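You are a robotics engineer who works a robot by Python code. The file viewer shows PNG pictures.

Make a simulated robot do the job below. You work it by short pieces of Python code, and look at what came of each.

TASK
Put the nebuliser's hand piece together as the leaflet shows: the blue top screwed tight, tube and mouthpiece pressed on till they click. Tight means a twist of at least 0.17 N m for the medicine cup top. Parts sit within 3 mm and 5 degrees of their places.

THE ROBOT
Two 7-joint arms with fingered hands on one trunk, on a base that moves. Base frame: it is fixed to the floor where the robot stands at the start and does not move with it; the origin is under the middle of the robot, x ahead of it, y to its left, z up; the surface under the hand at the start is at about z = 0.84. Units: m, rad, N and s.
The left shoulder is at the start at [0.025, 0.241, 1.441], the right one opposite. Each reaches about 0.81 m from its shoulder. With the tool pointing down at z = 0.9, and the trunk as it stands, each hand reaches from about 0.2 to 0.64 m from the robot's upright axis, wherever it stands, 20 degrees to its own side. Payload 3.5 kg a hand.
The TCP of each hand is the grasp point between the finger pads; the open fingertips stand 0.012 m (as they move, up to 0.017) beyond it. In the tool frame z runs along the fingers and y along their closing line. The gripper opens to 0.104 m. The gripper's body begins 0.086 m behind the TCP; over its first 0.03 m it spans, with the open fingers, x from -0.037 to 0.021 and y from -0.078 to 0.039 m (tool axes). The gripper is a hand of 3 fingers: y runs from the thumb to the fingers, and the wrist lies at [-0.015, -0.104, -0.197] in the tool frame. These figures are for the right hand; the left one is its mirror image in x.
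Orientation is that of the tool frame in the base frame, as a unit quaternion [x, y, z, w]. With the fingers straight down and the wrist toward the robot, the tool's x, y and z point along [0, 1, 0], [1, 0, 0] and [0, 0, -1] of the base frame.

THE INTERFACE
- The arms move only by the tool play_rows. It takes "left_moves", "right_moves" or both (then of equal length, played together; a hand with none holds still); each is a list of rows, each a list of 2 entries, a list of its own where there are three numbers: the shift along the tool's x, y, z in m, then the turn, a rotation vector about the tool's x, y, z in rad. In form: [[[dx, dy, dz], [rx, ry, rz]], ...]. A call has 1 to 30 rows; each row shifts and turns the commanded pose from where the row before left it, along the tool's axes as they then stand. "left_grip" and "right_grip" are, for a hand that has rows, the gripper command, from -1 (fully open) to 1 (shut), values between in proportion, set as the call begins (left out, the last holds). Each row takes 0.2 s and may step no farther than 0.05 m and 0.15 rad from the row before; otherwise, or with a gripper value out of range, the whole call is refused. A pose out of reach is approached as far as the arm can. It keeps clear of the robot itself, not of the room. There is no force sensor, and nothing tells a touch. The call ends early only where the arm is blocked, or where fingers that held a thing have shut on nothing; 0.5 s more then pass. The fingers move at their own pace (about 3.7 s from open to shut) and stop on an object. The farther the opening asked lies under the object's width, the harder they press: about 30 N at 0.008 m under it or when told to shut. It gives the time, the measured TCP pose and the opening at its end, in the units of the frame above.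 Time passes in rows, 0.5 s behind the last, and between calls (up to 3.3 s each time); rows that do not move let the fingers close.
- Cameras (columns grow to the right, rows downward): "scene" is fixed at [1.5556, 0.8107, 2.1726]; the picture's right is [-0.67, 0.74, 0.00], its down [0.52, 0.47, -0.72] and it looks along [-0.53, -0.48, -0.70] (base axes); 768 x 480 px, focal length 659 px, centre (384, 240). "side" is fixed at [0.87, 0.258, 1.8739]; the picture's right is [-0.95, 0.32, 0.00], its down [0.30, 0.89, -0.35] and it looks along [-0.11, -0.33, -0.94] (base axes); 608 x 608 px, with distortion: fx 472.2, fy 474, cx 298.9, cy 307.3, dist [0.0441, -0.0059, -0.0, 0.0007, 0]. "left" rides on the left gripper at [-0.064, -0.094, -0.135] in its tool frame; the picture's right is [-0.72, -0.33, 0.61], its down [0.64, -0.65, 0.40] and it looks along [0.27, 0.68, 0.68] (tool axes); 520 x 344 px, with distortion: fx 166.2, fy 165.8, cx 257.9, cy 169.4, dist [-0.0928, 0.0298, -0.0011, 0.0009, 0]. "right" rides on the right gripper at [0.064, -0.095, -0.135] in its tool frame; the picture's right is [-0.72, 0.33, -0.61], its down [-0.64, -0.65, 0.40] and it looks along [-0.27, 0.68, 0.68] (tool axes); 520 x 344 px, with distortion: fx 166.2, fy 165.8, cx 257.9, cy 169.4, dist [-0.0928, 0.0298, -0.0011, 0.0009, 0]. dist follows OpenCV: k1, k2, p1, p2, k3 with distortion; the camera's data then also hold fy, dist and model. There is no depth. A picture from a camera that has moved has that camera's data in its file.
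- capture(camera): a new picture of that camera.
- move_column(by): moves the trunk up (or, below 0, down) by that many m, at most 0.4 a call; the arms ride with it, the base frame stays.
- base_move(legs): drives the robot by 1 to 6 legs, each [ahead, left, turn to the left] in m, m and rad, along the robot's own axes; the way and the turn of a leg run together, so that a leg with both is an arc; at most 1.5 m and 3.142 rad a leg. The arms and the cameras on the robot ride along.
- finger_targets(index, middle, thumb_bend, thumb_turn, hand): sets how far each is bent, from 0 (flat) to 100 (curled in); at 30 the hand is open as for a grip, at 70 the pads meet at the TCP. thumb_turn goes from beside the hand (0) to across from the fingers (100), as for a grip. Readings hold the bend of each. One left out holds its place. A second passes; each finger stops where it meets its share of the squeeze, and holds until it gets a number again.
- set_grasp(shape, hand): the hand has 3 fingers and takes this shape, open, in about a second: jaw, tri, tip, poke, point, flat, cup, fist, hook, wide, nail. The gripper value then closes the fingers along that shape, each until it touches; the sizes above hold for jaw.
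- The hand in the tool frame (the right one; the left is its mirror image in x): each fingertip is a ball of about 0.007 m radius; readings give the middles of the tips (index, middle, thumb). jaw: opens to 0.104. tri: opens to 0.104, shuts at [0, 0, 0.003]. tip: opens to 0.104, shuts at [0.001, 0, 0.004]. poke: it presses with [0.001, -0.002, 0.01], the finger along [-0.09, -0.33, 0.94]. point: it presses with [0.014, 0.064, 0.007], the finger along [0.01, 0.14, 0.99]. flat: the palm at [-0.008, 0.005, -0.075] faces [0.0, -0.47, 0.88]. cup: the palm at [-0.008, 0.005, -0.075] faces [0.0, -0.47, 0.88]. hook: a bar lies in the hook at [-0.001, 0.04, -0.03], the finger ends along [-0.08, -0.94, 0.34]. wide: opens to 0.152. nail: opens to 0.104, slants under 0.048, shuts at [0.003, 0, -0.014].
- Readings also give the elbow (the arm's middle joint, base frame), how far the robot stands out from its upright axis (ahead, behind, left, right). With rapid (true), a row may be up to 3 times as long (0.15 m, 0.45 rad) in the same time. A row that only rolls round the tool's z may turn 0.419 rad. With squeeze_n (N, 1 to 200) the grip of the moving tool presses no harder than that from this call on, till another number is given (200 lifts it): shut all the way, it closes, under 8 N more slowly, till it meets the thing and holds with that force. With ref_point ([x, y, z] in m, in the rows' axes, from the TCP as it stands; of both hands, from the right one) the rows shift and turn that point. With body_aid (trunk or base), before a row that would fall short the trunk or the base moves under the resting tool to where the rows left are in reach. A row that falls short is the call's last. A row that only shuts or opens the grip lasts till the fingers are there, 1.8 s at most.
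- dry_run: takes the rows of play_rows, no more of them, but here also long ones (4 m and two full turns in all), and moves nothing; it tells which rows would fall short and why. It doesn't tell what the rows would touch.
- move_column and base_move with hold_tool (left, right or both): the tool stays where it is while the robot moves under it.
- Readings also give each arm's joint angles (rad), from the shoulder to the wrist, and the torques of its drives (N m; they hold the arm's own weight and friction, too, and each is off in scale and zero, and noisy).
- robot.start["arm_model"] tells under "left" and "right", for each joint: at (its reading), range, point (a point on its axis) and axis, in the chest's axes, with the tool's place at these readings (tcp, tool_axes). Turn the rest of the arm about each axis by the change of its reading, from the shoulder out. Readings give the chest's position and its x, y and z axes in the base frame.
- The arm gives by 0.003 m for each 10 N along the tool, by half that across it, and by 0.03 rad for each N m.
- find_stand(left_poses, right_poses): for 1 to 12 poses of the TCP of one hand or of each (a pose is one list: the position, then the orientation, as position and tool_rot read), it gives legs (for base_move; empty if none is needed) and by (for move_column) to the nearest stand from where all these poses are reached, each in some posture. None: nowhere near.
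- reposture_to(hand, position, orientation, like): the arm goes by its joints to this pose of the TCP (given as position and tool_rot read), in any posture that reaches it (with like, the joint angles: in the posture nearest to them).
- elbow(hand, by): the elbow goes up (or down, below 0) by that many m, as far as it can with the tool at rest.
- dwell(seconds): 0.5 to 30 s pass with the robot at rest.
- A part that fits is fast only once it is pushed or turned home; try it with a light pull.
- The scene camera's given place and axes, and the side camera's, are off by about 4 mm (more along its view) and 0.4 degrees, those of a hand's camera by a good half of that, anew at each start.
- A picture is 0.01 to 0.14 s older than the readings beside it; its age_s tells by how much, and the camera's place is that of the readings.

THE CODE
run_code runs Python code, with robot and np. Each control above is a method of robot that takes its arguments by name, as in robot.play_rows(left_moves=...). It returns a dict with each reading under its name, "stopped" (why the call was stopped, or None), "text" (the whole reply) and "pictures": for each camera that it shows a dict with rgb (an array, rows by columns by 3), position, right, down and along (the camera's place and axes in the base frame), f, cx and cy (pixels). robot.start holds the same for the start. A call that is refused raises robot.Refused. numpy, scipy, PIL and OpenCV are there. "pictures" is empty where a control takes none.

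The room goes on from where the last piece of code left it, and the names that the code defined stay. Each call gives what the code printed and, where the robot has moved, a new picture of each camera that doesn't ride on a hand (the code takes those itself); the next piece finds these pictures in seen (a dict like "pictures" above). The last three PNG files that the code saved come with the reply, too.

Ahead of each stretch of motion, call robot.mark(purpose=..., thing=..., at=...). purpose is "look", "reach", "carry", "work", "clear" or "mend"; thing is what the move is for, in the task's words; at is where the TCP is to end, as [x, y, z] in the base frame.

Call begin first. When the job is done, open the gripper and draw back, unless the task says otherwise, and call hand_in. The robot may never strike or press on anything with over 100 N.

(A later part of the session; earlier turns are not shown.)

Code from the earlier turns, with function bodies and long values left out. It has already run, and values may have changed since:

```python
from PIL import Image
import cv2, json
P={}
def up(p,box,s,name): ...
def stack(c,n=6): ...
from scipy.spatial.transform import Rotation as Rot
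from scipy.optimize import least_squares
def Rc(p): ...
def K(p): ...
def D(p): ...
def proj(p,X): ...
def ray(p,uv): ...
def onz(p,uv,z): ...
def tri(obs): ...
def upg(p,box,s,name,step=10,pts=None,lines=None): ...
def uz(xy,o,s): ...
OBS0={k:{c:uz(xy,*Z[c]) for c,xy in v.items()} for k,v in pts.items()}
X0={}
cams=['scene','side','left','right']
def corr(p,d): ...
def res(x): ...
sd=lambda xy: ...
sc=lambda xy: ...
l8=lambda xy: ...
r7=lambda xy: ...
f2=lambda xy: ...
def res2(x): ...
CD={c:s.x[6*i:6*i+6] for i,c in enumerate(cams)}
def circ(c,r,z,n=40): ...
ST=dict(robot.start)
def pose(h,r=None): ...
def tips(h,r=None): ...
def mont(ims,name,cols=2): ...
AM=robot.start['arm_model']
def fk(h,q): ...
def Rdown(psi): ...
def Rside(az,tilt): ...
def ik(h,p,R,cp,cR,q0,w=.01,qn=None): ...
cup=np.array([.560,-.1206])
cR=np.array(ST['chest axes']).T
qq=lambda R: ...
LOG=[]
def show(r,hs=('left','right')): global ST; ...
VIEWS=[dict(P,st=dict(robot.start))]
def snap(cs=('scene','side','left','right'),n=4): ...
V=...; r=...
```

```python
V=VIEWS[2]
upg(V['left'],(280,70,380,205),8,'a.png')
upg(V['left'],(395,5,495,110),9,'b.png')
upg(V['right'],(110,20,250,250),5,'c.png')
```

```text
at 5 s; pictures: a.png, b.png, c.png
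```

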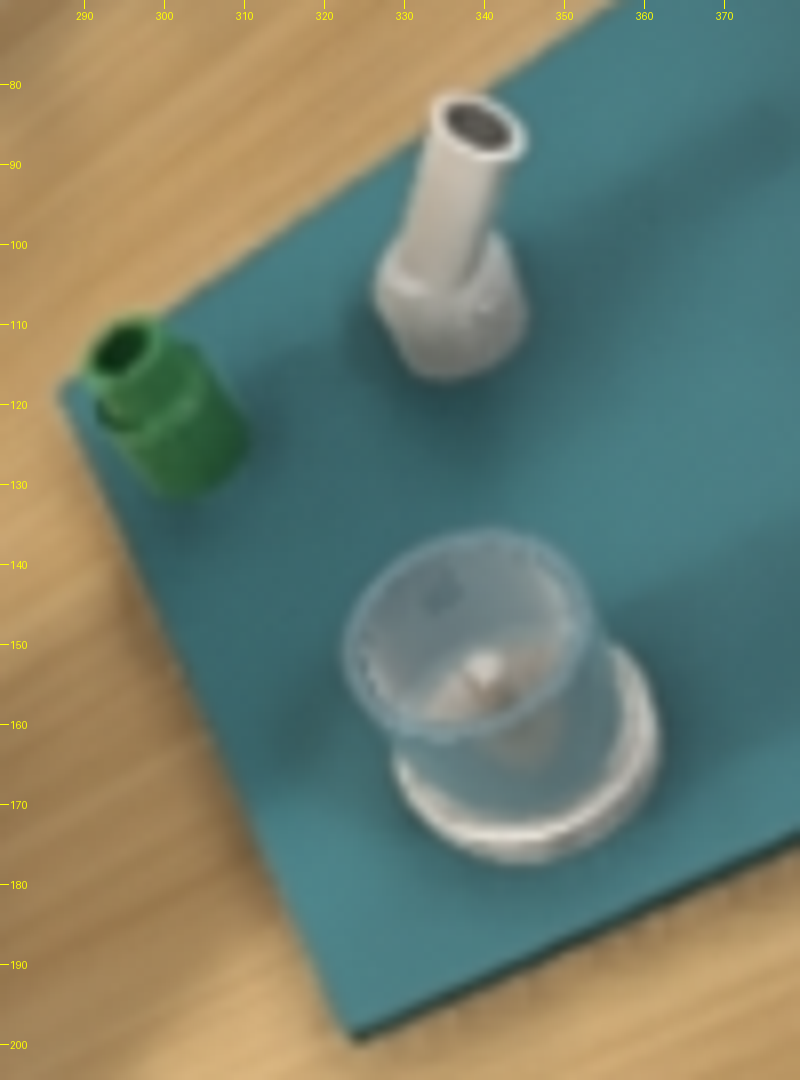

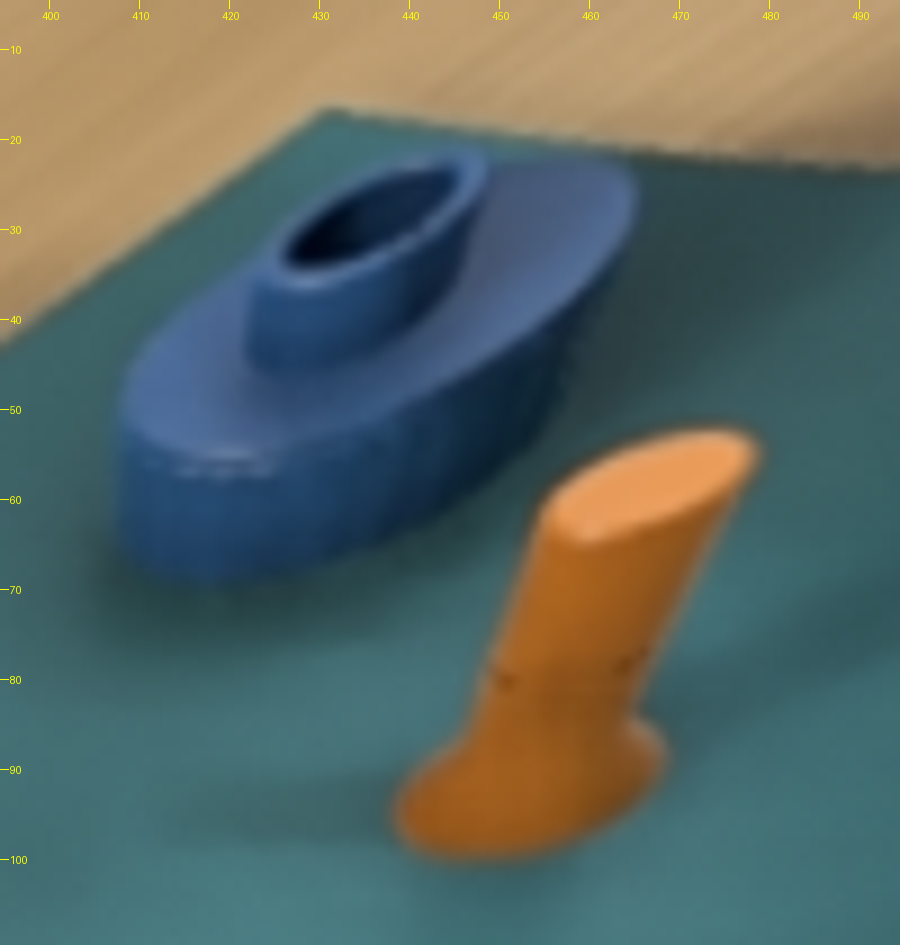

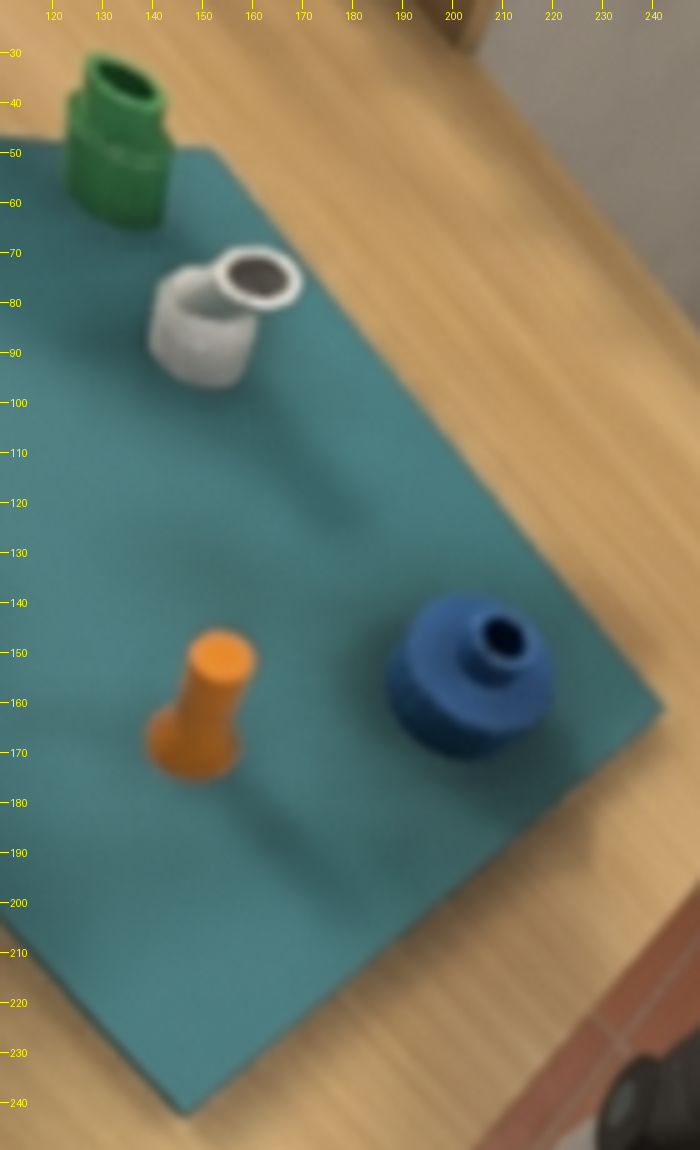

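```python
OB=[(0,c,n,uv) for n,v in OBS0.items() for c,uv in v.items() if not(n=='D' and c=='scene')]
def add(vi,c,o,s,**kw):
    for n,xy in kw.items(): OB.append((vi,c,n,uz(xy,o,s)))
add(2,'left',(280,70),8,mouth=(478,127),green=(121,349),C=(58,390),rim=(467,635),noz=(484,666),B=(355,1038))
add(2,'left',(395,5),9,D=(327,106),blue=(371,218),orange=(650,485))
add(2,'right',(110,20),5,green=(126,80),C=(213,149),mouth=(258,277),orange=(222,656),blue=(504,637),D=(667,709),A=(186,1114))
add(2,'right',(0,0),2,noz=(50,91))
VD={}
def cam(vi,c):
    if vi<0: vi+=len(VIEWS)
    return corr(VIEWS[vi][c],CD[c]+VD.get((vi,c),0))
def BA(verbose=True):
    global CD,VD
    ns=sorted({o[2] for o in OB}); vs=sorted({(o[0],o[1]) for o in OB if o[1] in('left','right')})
    for n in ns:
        if n not in X0: X0[n]=tri([(cam(o[0],o[1]),o[3]) for o in OB if o[2]==n])[0]
    G={}
    for o in OB: G.setdefault((o[0],o[1]),[]).append(o)
    n0=24+6*len(vs)
    def f(x):
        r=[];X=x[n0:].reshape(-1,3)
        for i,c in enumerate(cams):
            d=x[6*i:6*i+6];k=1 if i<2 else .55
            r+=list(d[:3]/(np.array([.003,.003,.005])*k))+list(d[3:]/(.005*k))
        for j in range(len(vs)):
            d=x[24+6*j:30+6*j]; r+=list(d[:3]/.0008)+list(d[3:]/.0015)
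        for (vi,c),os_ in G.items():
            d=x[6*cams.index(c):6*cams.index(c)+6].copy()
            if (vi,c) in vs: j=vs.index((vi,c)); d+=x[24+6*j:30+6*j]
            e=(proj(corr(VIEWS[vi][c],d),X[[ns.index(o[2]) for o in os_]])-np.array([o[3] for o in os_])).ravel()/.25
            r+=list(np.sign(e)*np.sqrt(8*(np.sqrt(1+e*e/4)-1)))
        g=lambda n:X[ns.index(n)]
        for n in 'BCD': r.append((g(n)[2]-g('A')[2])/.0003)
        for n in ['T2','T3']: r.append((g(n)[2]-g('T1')[2])/.0005)
        r.append((g('T1')[2]-.84)/.004)
        r.append((g('LK')[2]-g('LK2')[2])/.0005);r.append((g('LT')[2]-g('LT2')[2])/.001)
        r+=list((g('noz')-g('rim'))[:2]/.0003)
        return np.array(r)
    x=np.r_[np.concatenate([CD[c] for c in cams]),np.concatenate([VD.get(v,np.zeros(6)) for v in vs]),np.concatenate([X0[n] for n in ns])]
    s=least_squares(f,x,x_scale=.001,diff_step=None,max_nfev=15)
    CD={c:s.x[6*i:6*i+6] for i,c in enumerate(cams)}; VD.update({v:s.x[24+6*j:30+6*j] for j,v in enumerate(vs)})
    for j,n in enumerate(ns): X0[n]=s.x[n0+3*j:n0+3*j+3]
    print('cost',s.cost,len(OB))
    for c in cams: print(c,(CD[c]*1000).round(1))
    for v in vs: print(v,(VD[v]*1000).round(1))
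    for n in ns:
        if n[0] not in 'L': print(n,X0[n].round(4),[(o[0],o[1][0],*(proj(cam(o[0],o[1]),X0[n])[0]-o[3]).round(1).tolist()) for o in OB if o[2]==n and o[0]>0])
BA()
zm=X0['A'][2]
L=[circ(X0['rim'],.0205,X0['rim'][2]),circ(X0['rim'],.024,zm),circ(X0['rim'],.024,zm+.008),
circ(X0['blue'],.025,zm),circ(X0['blue'],.025,zm+.025),circ(X0['blue'],.01,X0['blue'][2]),circ(X0['blue'],.01,zm+.027),
circ(X0['orange'],.012,zm),circ(X0['orange'],.007,X0['orange'][2]),
circ(X0['green'],.014,zm),circ(X0['green'],.014,zm+.028),circ(X0['green'],.011,X0['green'][2])]
upg(cam(2,'left'),(280,70,380,205),8,'a.png',lines=L)
upg(cam(2,'left'),(395,5,495,110),9,'b.png',lines=L)
upg(cam(2,'right'),(0,0,250,200),5,'c.png',lines=L)
```

```text
cost 77.59103664302741 78
scene [-0.2  2.6  3.5  3.5 -3.9  4.2]
side [ 0.9 -0.3  2.   5.9 -0.  -1.1]
left [-1.7  0.5  1.6  3.2 -1.6 -4.5]
right [ 1.7  1.1 -1.8  0.3  2.   1.7]
(0, 'left') [-0.1 -0.1  0.5  1.   0.1 -0.1]
(0, 'right') [ 0.5  0.6 -0.7  0.4  0.6  0.5]
(2, 'left') [-0.3  0.2 -0.4 -0.1 -0.6 -1.3]
(2, 'right') [-0.1 -0.3  0.6 -0.3 -0.1  0. ]
A [ 0.4679 -0.3474  0.8499] [(2, 'r', -0.1, -0.2)]
B [ 0.5349 -0.0577  0.8497] [(2, 'l', -0.3, -0.2)]
C [ 0.7475 -0.1061  0.8501] [(2, 'l', 0.1, 0.2), (2, 'r', -0.1, 0.2)]
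D [ 0.6807 -0.3966  0.8501] [(2, 'l', 0.1, 0.2), (2, 'r', -0.0, 0.1)]
T1 [ 0.3533 -0.3869  0.8371] []
T2 [ 0.911  -0.5105  0.8373] []
T3 [0.5533 0.5356 0.8369] []
blue [ 0.6162 -0.329   0.8926] [(2, 'l', 0.0, -0.2), (2, 'r', 0.0, 0.1)]
green [ 0.6863 -0.1196  0.8968] [(2, 'l', -0.0, 0.1), (2, 'r', -0.1, -0.2)]
mouth [ 0.6511 -0.2003  0.9047] [(2, 'l', -0.0, -0.1), (2, 'r', 0.1, -0.1)]
noz [ 0.5588 -0.1211  0.8894] [(2, 'l', 0.1, 0.5), (2, 'r', -0.0, 0.1)]
orange [ 0.545  -0.2833  0.9023] [(2, 'l', 0.0, -0.0), (2, 'r', 0.1, 0.1)]
rim [ 0.5586 -0.1212  0.9031] [(2, 'l', -0.1, -0.1)]
at 5 s; pictures: a.png, b.png, c.png
```

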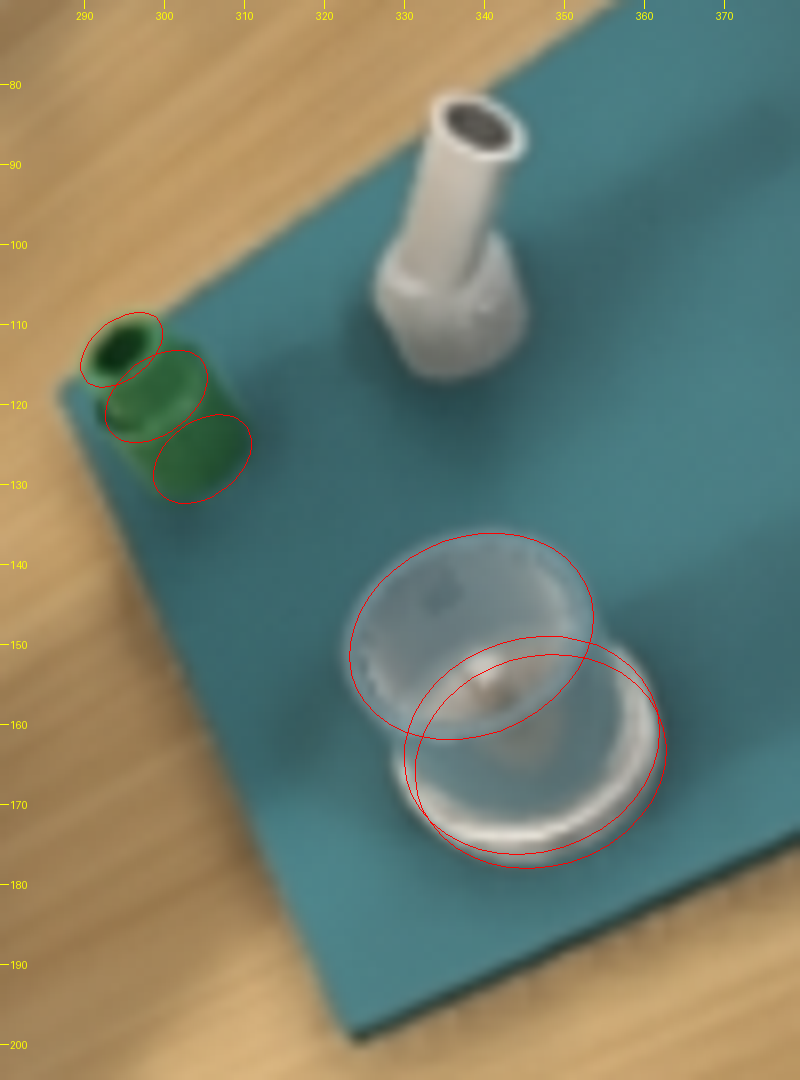

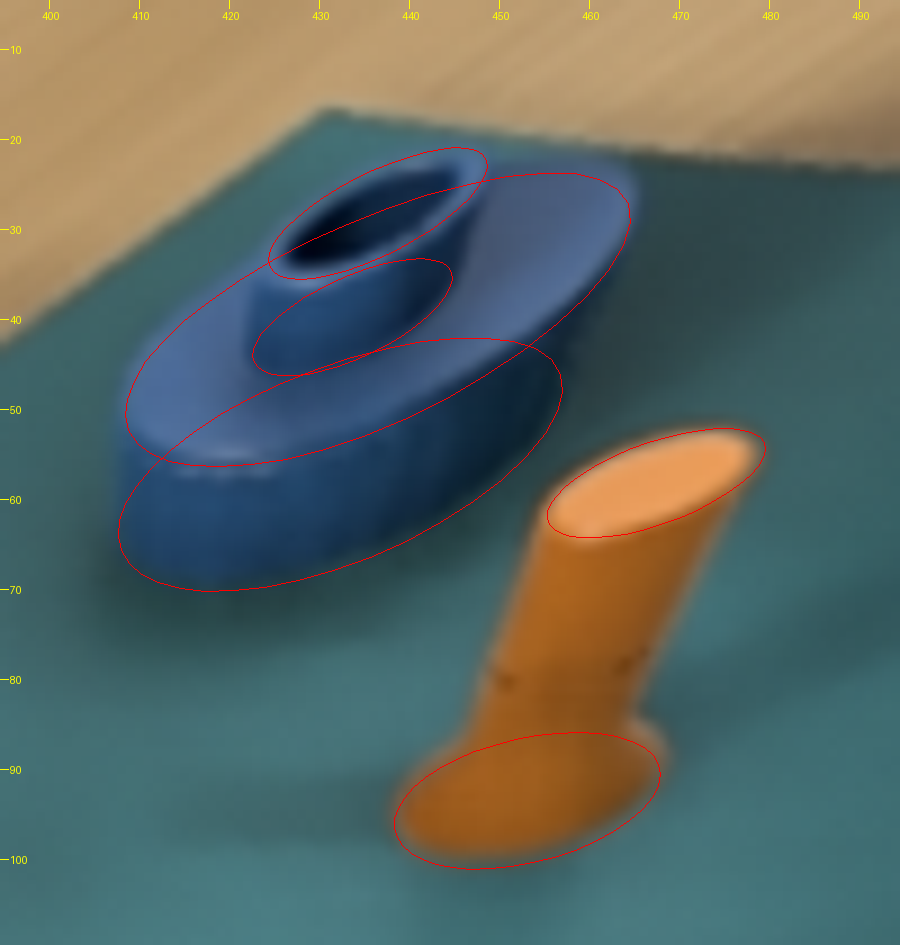

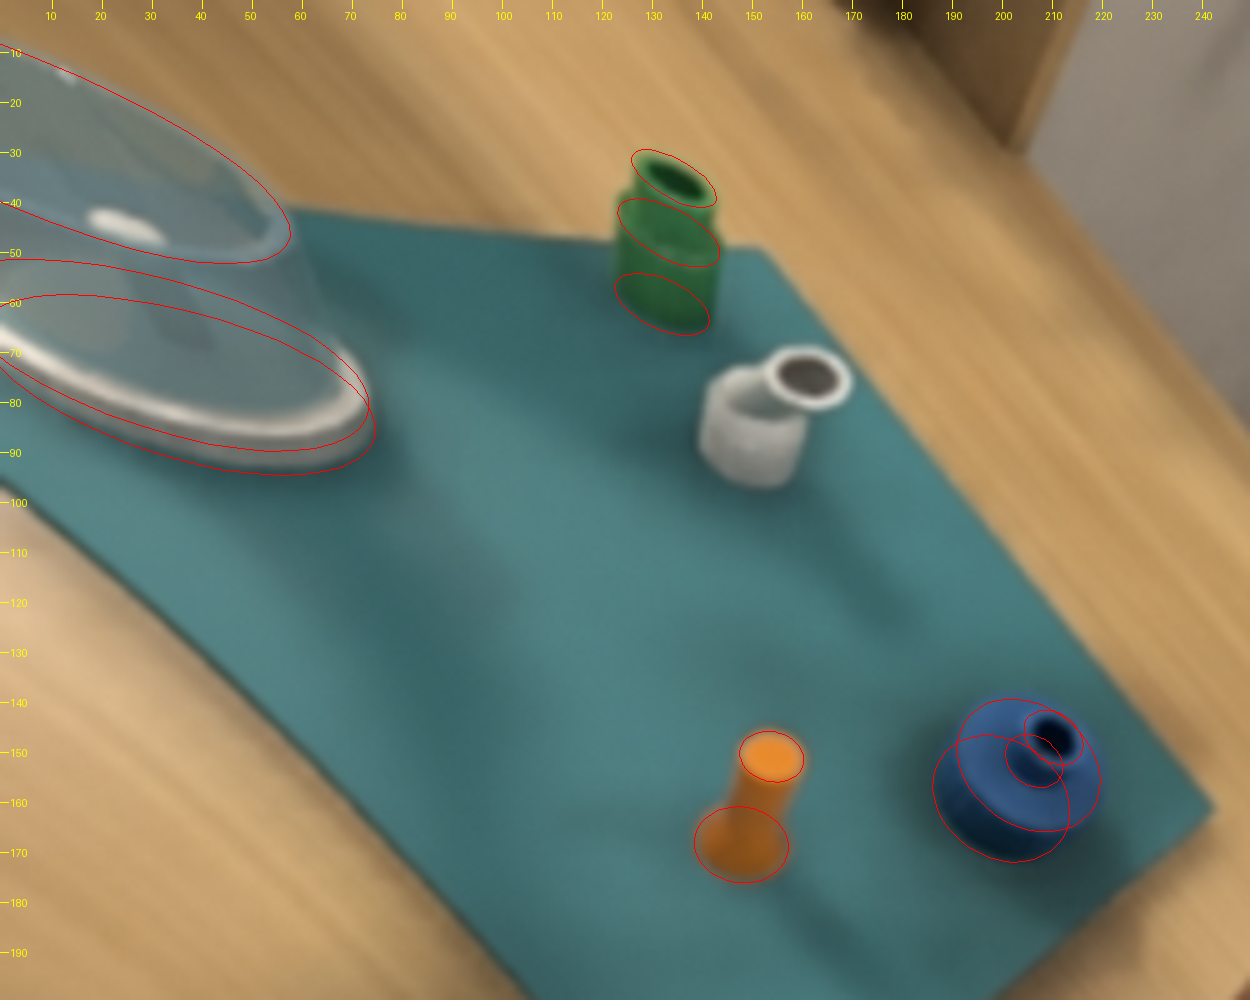

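```python
from scipy.interpolate import PchipInterpolator
CMD={h:pose(h) for h in('left','right')}
CMD['right']=(np.array([.5363,-.3990,.9680]),Rdown(0))
gv=lambda w:float(np.clip(1-2*w/.104,-1,1))
def path(start,wps,n,ease=True,ts=None):
    ps=np.array([start[0]]+[w[0] for w in wps]);Rs=[start[1]]+[w[1] for w in wps]
    rv=np.array([Rot.from_matrix(R@Rs[0].T).as_rotvec() for R in Rs])
    if ts is None:
        d=np.linalg.norm(np.diff(ps,axis=0),axis=1)+.15*np.linalg.norm(np.diff(rv,axis=0),axis=1)+1e-6
        ts=np.r_[0,np.cumsum(d)]/d.sum()
    u=np.arange(1,n+1)/n
    if ease: u=.35*u+.65*(3*u*u-2*u**3)
    fp=PchipInterpolator(ts,ps);fr=PchipInterpolator(ts,rv)
    return [(fp(t),Rot.from_rotvec(fr(t)).as_matrix()@Rs[0]) for t in u]
def torows(start,poses):
    rows=[];p,R=start
    for p2,R2 in poses:
        rows.append([(R.T@(p2-p)).round(6).tolist(),Rot.from_matrix(R.T@R2).as_rotvec().round(6).tolist()]);p,R=p2,R2
    return rows
def play(left=None,right=None,dry=False,quiet=False,**kw):
    a={}
    for h,ps in(('left',left),('right',right)):
        if ps is not None: a[h+'_moves']=torows(CMD[h],ps)
    if dry:
        for k,v in a.items(): print(k,'max step',np.linalg.norm(np.array(v),axis=2).max(0).round(3))
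        r=robot.dry_run(**a);print(r['text']);return r
    r=robot.play_rows(**a,**kw)
    hs=[h for h,ps in(('left',left),('right',right)) if ps is not None]
    show(r,() if quiet else hs)
    for h,ps in(('left',left),('right',right)):
        if ps is not None:
            CMD[h]=ps[-1];p,R=pose(h,r)
            print('   ',h,'err mm',((p-ps[-1][0])*1000).round(1),'mrad',(Rot.from_matrix(R@ps[-1][1].T).as_rotvec()*1000).round(1))
    LOG[-1]['cmd']=dict(CMD); ST['cmd']=dict(CMD)
    if r['stopped']: print(r['text'])
    return r
cup=X0['rim'][:2].copy()
RL=Rside(-50,14); GL=np.r_[cup,.874]-.008*RL[:,2]
preL=GL-.052*RL[:,2]+[0,0,.008]
RO=Rdown(25); preO=np.r_[X0['orange'][:2],.935]-RO@np.array([-.002,.001,0])
pl=path(CMD['left'],[(preL,RL)],15); pr=path(CMD['right'],[(preO,RO)],15)
play(pl,pr,dry=True)
play(pl+path(pl[-1],[(GL,RL)],5),dry=True)
```

```text
left_moves max step [0.009 0.131]
right_moves max step [0.011 0.039]
every row is in reach
left fingertips at the last pose, as now bent (base frame): [[0.567, -0.042, 0.9], [0.566, -0.039, 0.883], [0.476, -0.115, 0.895]]
right fingertips at the last pose, as now bent (base frame): [[0.593, -0.251, 0.932], [0.601, -0.266, 0.931], [0.49, -0.306, 0.933]]
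left_moves max step [0.014 0.131]
every row is in reach
left fingertips at the last pose, as now bent (base frame): [[0.599, -0.081, 0.879], [0.598, -0.078, 0.862], [0.508, -0.154, 0.874]]
at 5 s; pictures: scene, side
```

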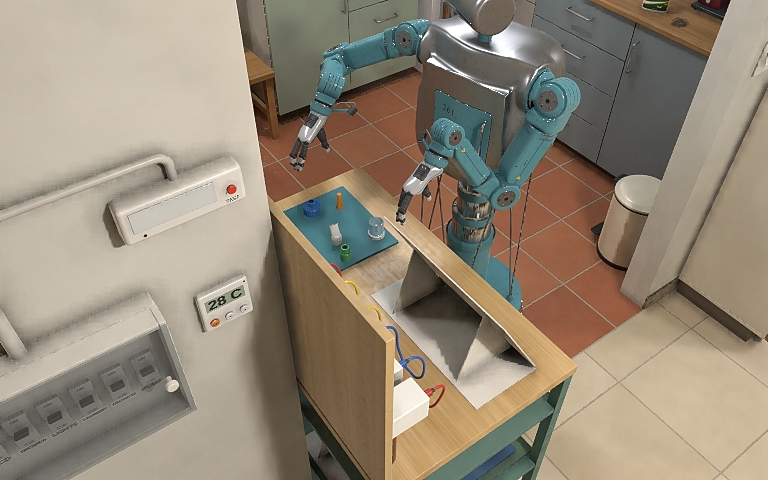

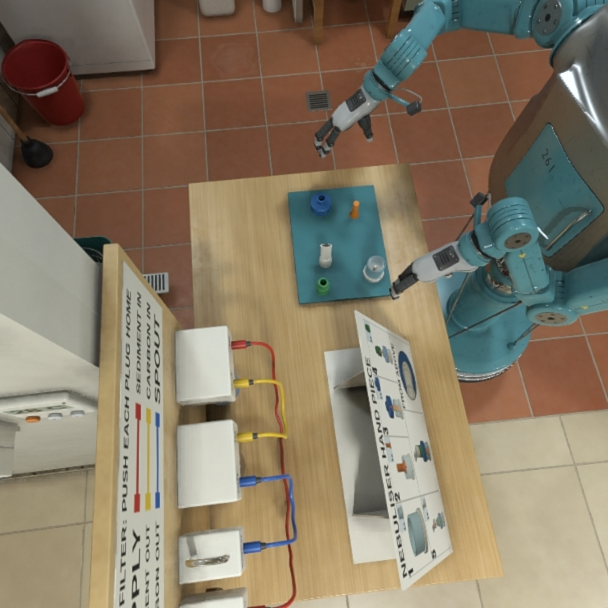

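```python
robot.mark(purpose='reach',thing='medicine cup (left hand) and orange insert (right hand)',at=[.545,-.282,.905])
r=play(pl,pr,left_grip=gv(.066),right_grip=gv(.034))
print(r['pictures'].keys(),r['left_elbow'],r['right_elbow'])
V=snap()
def camoff(vi=-1):
    V_=VIEWS[vi]
    for h in('left','right'):
        p,R=pose(h,V_['st']); print(h,'cam in tool',(R.T@(V_[h]['position']-p)).round(4))
camoff()
zm=.852
L=[circ(X0['rim'],.021,X0['rim'][2]),circ(X0['rim'],.0245,zm),circ(X0['rim'],.0245,zm+.009),circ(X0['noz'],.003,X0['noz'][2]),
circ(X0['blue'],.0255,zm),circ(X0['blue'],.0255,zm+.025),circ(X0['blue'],.01,X0['blue'][2]),
circ(X0['orange'],.012,zm),circ(X0['orange'],.007,X0['orange'][2]),
circ(X0['green'],.0145,zm),circ(X0['green'],.0145,zm+.03),circ(X0['green'],.011,X0['green'][2])]
tt=np.r_[tips('left'),tips('right')]
upg(cam(-1,'left'),(160,40,400,280),4.5,'a.png',20,lines=L,pts=tt)
upg(cam(-1,'right'),(60,40,360,280),4.5,'b.png',20,lines=L,pts=tt)
```

```text
t 8.4 stopped None base [0.1102, -0.0901, -0.001] chest [0.1452, -0.0868, 1.241]
  left [0.52, -0.0769, 0.8946] [0.333, 0.716, -0.264, 0.555] w 0.0673 
    tips [[-0.0054, 0.0395, 0.0038], [0.0112, 0.0401, 0.0041], [-0.0005, -0.0401, 0.0035]] [45.0, 44.0, 44.0, 99.0] 
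    q [-0.286, 0.03, -0.539, 1.95, -1.065, -0.37, 2.346] tau [1.64, -1.91, -1.14, 4.92, -0.32, 0.53, -0.08]
  right [0.5429, -0.2827, 0.936] [0.536, 0.844, -0.001, 0.003] w 0.0341 
    tips [[0.006, 0.0239, 0.0044], [-0.01, 0.0239, 0.004], [0.0, -0.0252, 0.0029]] [57.0, 57.0, 56.0, 100.0] 
    q [0.506, 0.806, -0.569, 2.229, 0.688, -1.367, 0.449] tau [5.63, 7.8, 3.7, 2.35, -0.17, 0.78, -0.07]
    left err mm [-1.2 -0.3 -1.9] mrad [-2.5  8.8 -4.5]
    right err mm [-0.4 -0.8  1. ] mrad [-4.9 -4.   2.8]
dict_keys([]) [0.0724, 0.1456, 0.9507] [0.2729, -0.5319, 1.049]
left cam in tool [-0.0643 -0.0951 -0.1343]
right cam in tool [ 0.0638 -0.0956 -0.1331]
at 8 s; pictures: scene, side, a.png, b.png
```

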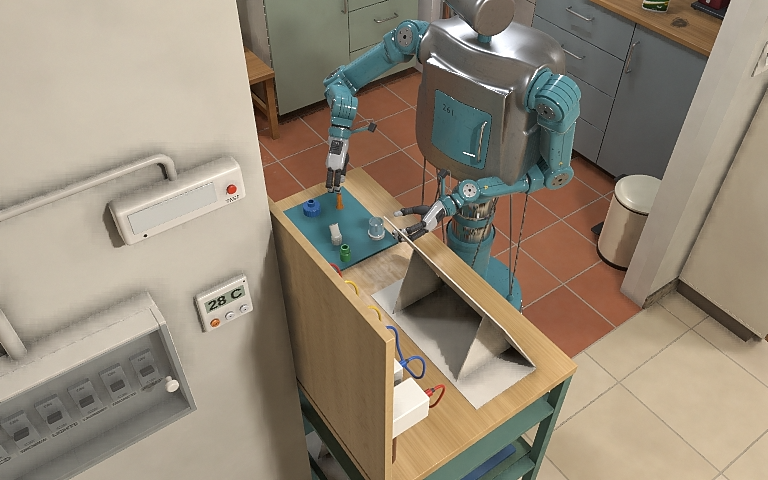

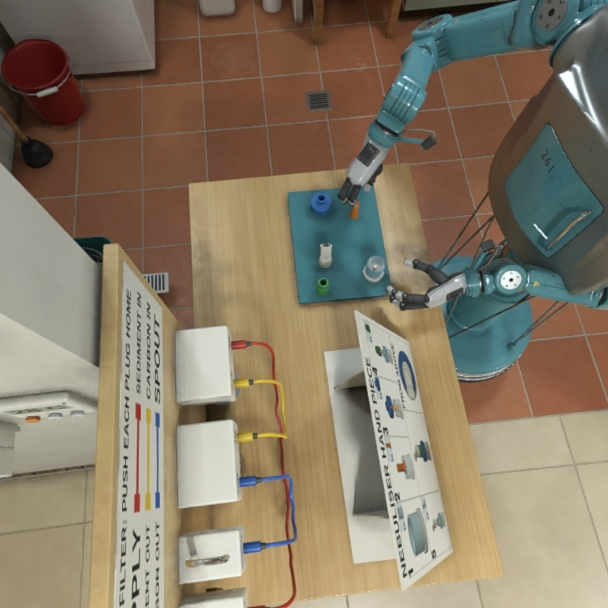

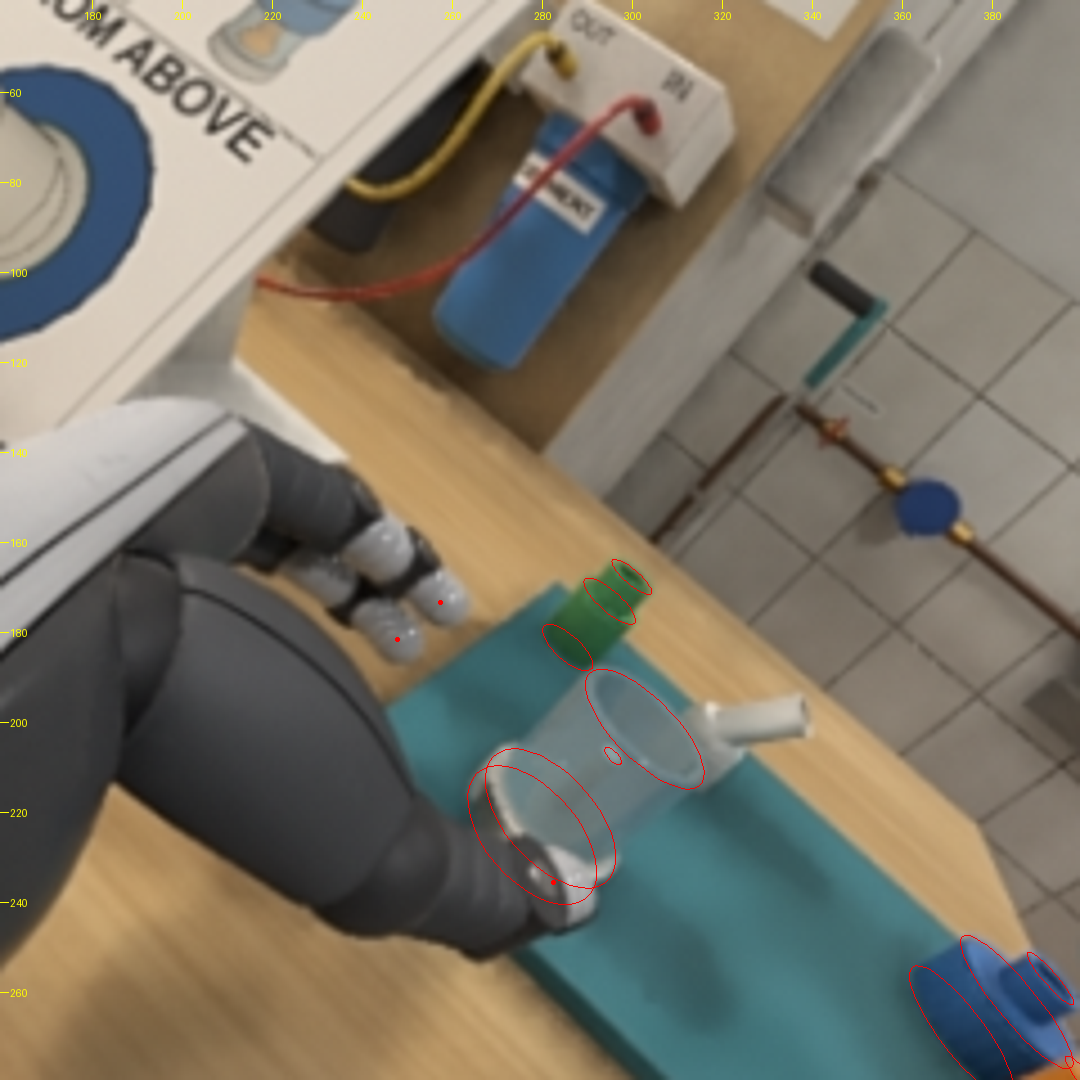

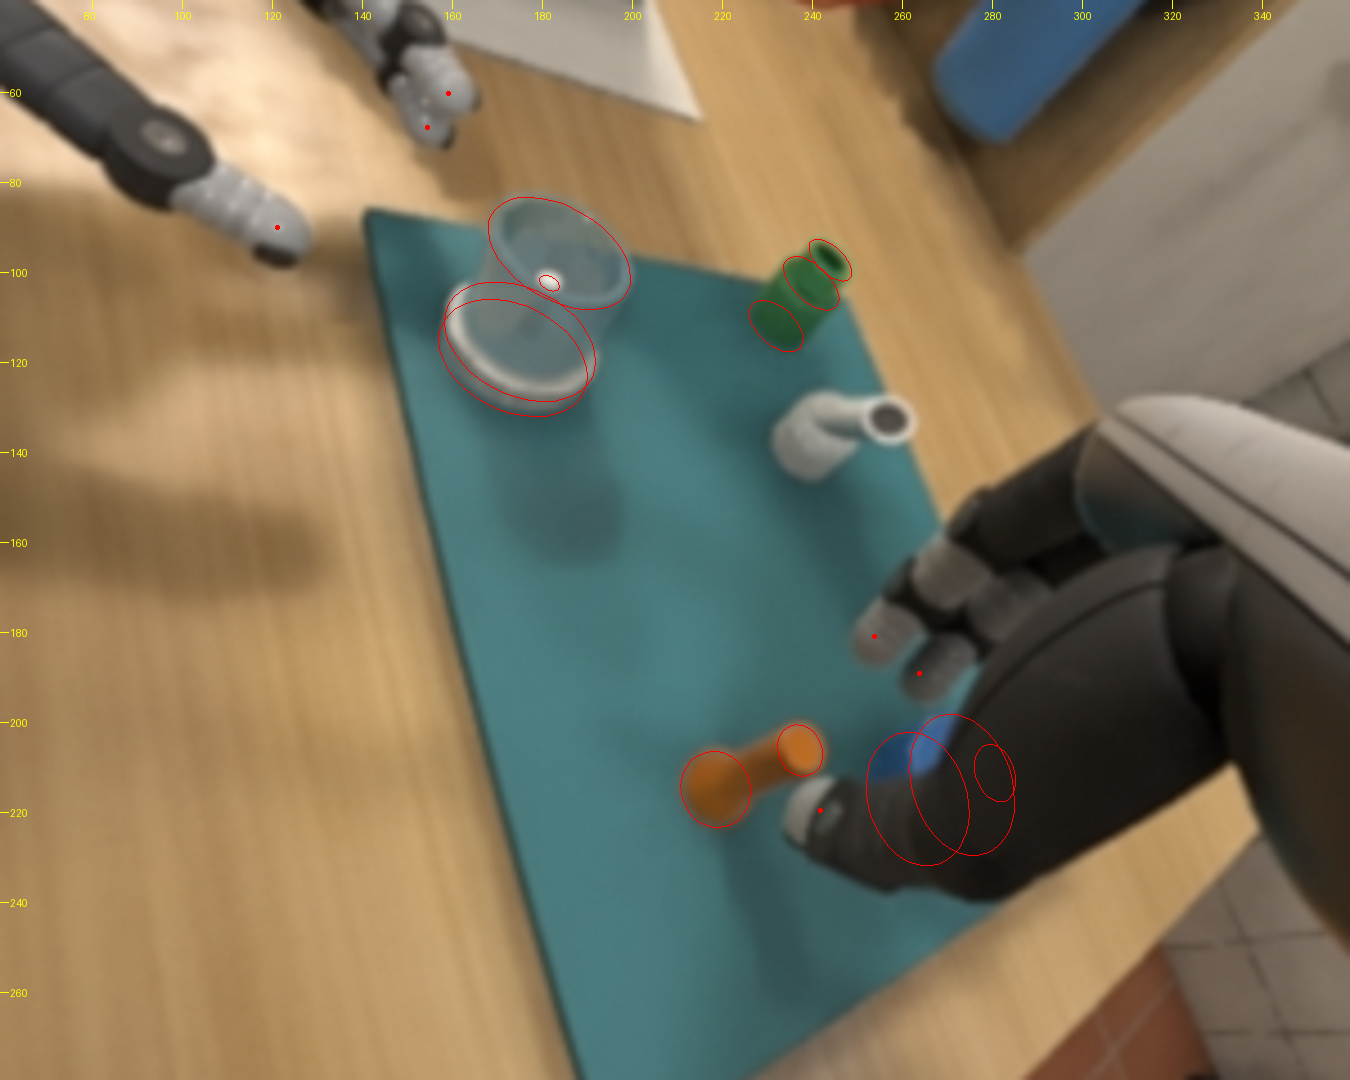

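```python
def ball(p,c,r=.007):
    d=c-p['position'];d/=np.linalg.norm(d);a=np.cross(d,[.3,.2,1]);a/=np.linalg.norm(a);b=np.cross(d,a);t=np.linspace(0,2*np.pi,30)
    return c+r*(np.outer(np.cos(t),a)+np.outer(np.sin(t),b))
cr=cam(-1,'right');cl=cam(-1,'left');cs=cam(-1,'side')
mont([upg(cr,(205,165,285,240),8,None,lines=[ball(cr,t) for t in tt]+L),upg(cr,(100,45,180,120),8,None,lines=[ball(cr,t) for t in tt]+L),
upg(cl,(230,160,320,250),7,None,lines=[ball(cl,t) for t in tt]+L),upg(cs,(325,175,430,310),4.6,None,lines=[ball(cs,t) for t in tt]+L)],'a.png')
up(V['left'],(0,0,520,344),2.5,'b.png')
def leaf(p,name):
    u,v=np.meshgrid(np.linspace(0,1,1260),np.linspace(0,1,900))
    X=X0['LT2']+u.reshape(-1,1)*(X0['LT']-X0['LT2'])+v.reshape(-1,1)*(X0['LB']-X0['LT'])
    uv=proj(p,X).reshape(900,1260,2).astype(np.float32)
    Image.fromarray(cv2.remap(p['rgb'],uv[...,0],uv[...,1],cv2.INTER_CUBIC)).save(name)
leaf(cam(1,'left'),'c.png')
```

```text
at 8 s; pictures: a.png, b.png, c.png
```

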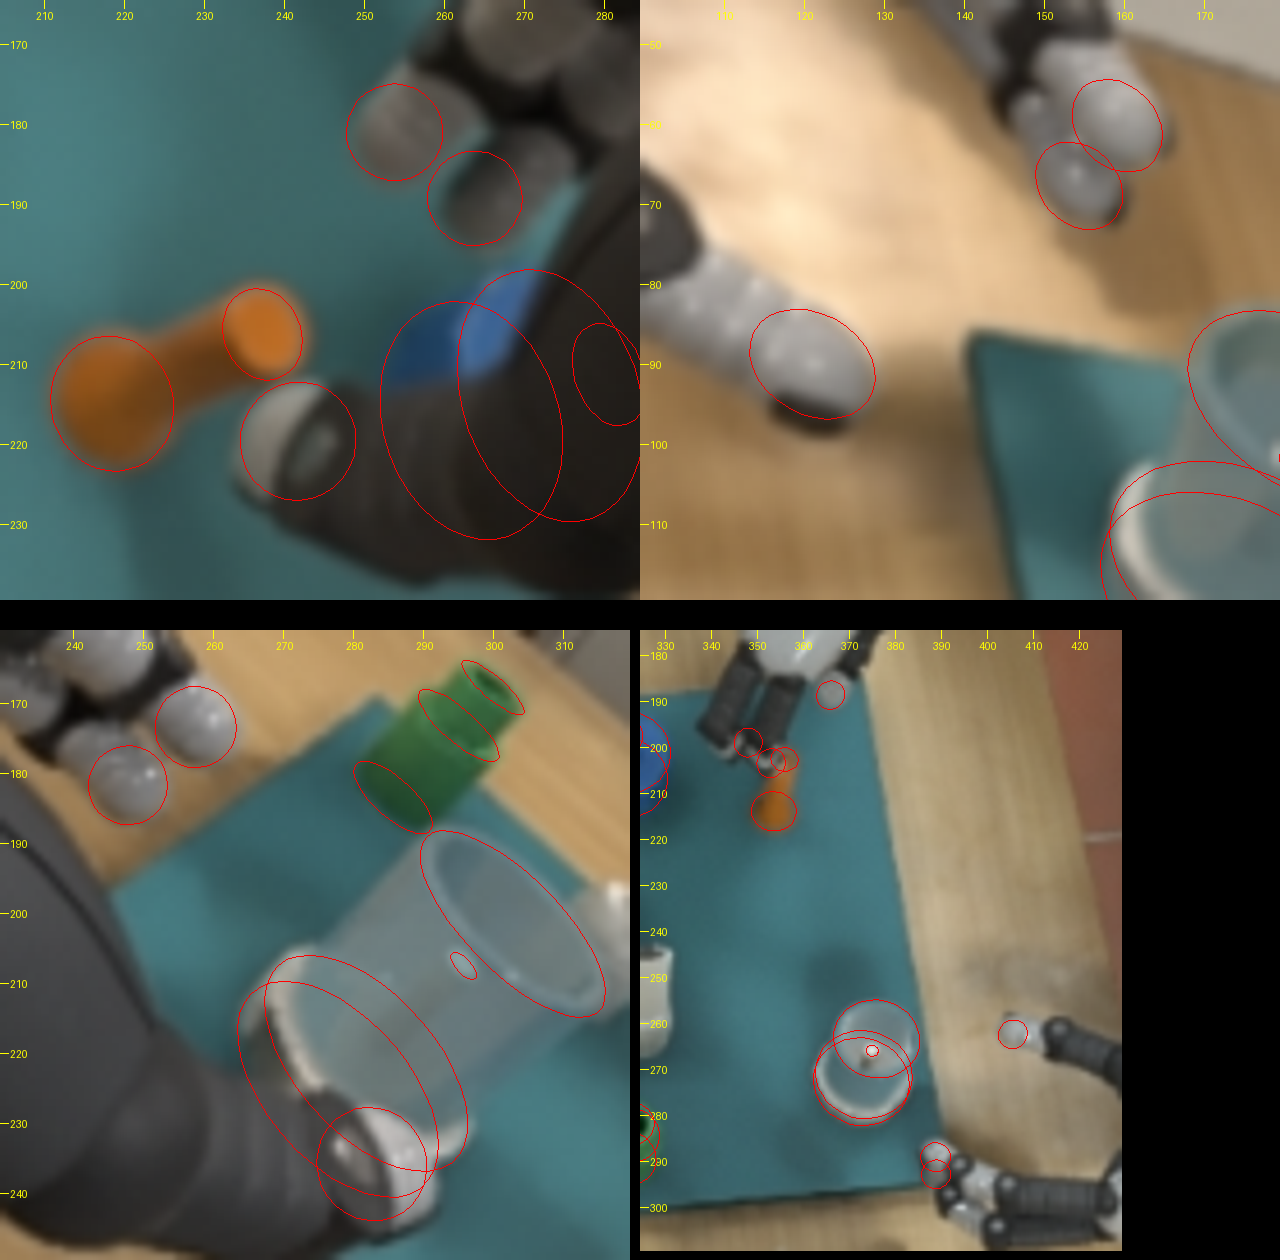

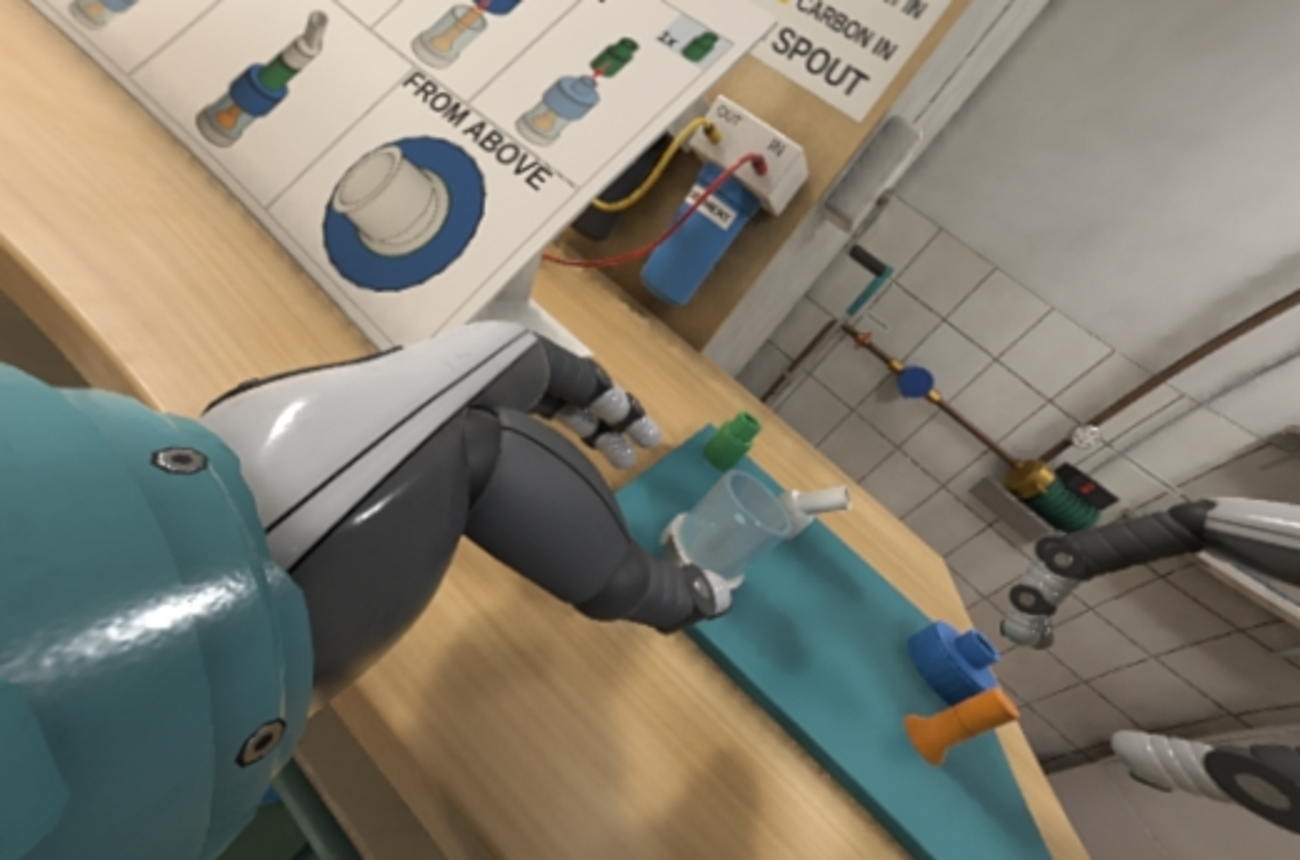

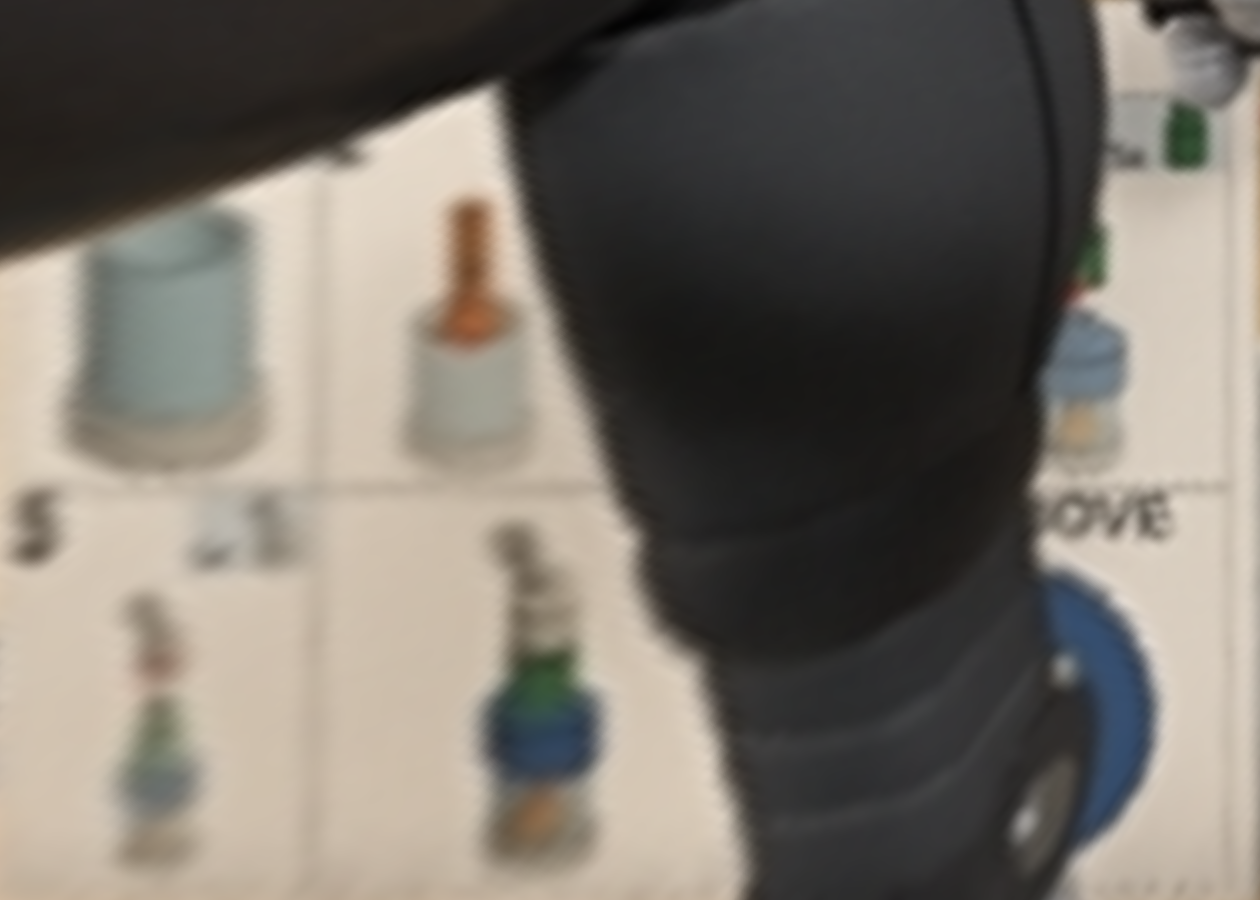

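```python
leaf(cam(3,'left'),'c.png')
GL=np.r_[cup,.8745]-.002*RL[:,2]+[.001,.0003,.0012]
GO=np.r_[preO[:2]+[.0004,.0006],.9010]
r=play(path(CMD['left'],[(GL,RL)],7),path(CMD['right'],[(GO,RO)],7))
if not r['stopped']:
    r=play([CMD['left']],[CMD['right']],left_grip=1,right_grip=1,squeeze_n=8)
V=snap();camoff()
def look(L,X,name='a.png',hw=(45,45,22,20),vi=-1,balls=True,size=640):
    ims=[];st=VIEWS[vi]['st'];tt=np.r_[tips('left',st),tips('right',st)]
    for c,w in zip(('left','right','side','scene'),hw):
        p=cam(vi,c);u,v=proj(p,X)[0].round().astype(int)
        ims.append(upg(p,(int(u-w),int(v-w),int(u+w),int(v+w)),size/2/w,None,lines=L+([ball(p,t) for t in tt] if balls else [])))
        print(c,'box',u-w,v-w,'s',size/2/w,end='; ')
    mont(ims,name);print()
look(L,np.r_[cup,.885],'a.png',(40,40,20,20))
look(L,np.r_[X0['orange'][:2],.885],'b.png',(40,40,20,20))
```

```text
t 10.9 stopped None base [0.1102, -0.0901, -0.001] chest [0.1446, -0.0893, 1.2409]
  left [0.5572, -0.1176, 0.8744] [0.332, 0.715, -0.263, 0.556] w 0.0673 
    tips [[-0.0054, 0.0395, 0.0038], [0.0112, 0.0401, 0.0041], [-0.0005, -0.0401, 0.0035]] [45.0, 44.0, 44.0, 99.0] 
    q [0.087, 0.175, -0.902, 1.721, -1.162, -0.721, 2.759] tau [4.93, -2.46, 1.08, 4.57, -0.65, 0.16, -0.07]
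  right [0.543, -0.2803, 0.9002] [0.536, 0.844, -0.001, 0.002] w 0.0341 
    tips [[0.006, 0.0239, 0.0044], [-0.01, 0.0239, 0.004], [0.0, -0.0252, 0.0029]] [57.0, 57.0, 56.0, 100.0] 
    q [0.438, 0.789, -0.604, 2.173, 0.613, -1.274, 0.431] tau [5.98, 7.8, 3.73, 2.69, -0.17, 0.61, -0.03]
    left err mm [-1.2  1.9 -1.8] mrad [-3.4  6.1 -2.2]
    right err mm [-0.7  1.  -0.8] mrad [-3.8 -2.3  2.8]
t 13.1 stopped None base [0.1102, -0.0901, -0.001] chest [0.1446, -0.0893, 1.2409]
  left [0.5572, -0.1173, 0.8743] [0.332, 0.715, -0.263, 0.556] w 0.0367 
    tips [[-0.0055, 0.0213, 0.0039], [0.0114, 0.0235, 0.004], [-0.0014, -0.03, 0.003]] [59.0, 57.0, 55.0, 100.0] 
    q [0.087, 0.176, -0.902, 1.721, -1.161, -0.723, 2.758] tau [4.44, -2.52, 1.15, 4.87, -0.71, 0.24, -0.03]
  right [0.5431, -0.2804, 0.9003] [0.536, 0.844, -0.001, 0.003] w 0.0061 
    tips [[0.0061, 0.0038, 0.0031], [-0.0112, 0.0108, 0.0043], [0.0009, -0.0112, 0.002]] [71.0, 67.0, 67.0, 100.0] 
    q [0.44, 0.789, -0.604, 2.173, 0.613, -1.274, 0.431] tau [5.67, 7.01, 3.65, 2.54, -0.19, 0.7, -0.07]
    left err mm [-1.2  2.2 -1.9] mrad [-3.4  6.1 -2.2]
    right err mm [-0.6  0.9 -0.7] mrad [-4.9 -4.   2.8]
left cam in tool [-0.065  -0.0971 -0.1333]
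right cam in tool [ 0.0642 -0.0964 -0.1333]
left box 232 154 s 8.0; right box 150 47 s 8.0; side box 355 247 s 16.0; scene box 356 206 s 16.0; 
left box 353 250 s 8.0; right box 207 164 s 8.0; side box 335 187 s 16.0; scene box 319 178 s 16.0;
at 13 s; pictures: scene, side, c.png, a.png, b.png
```

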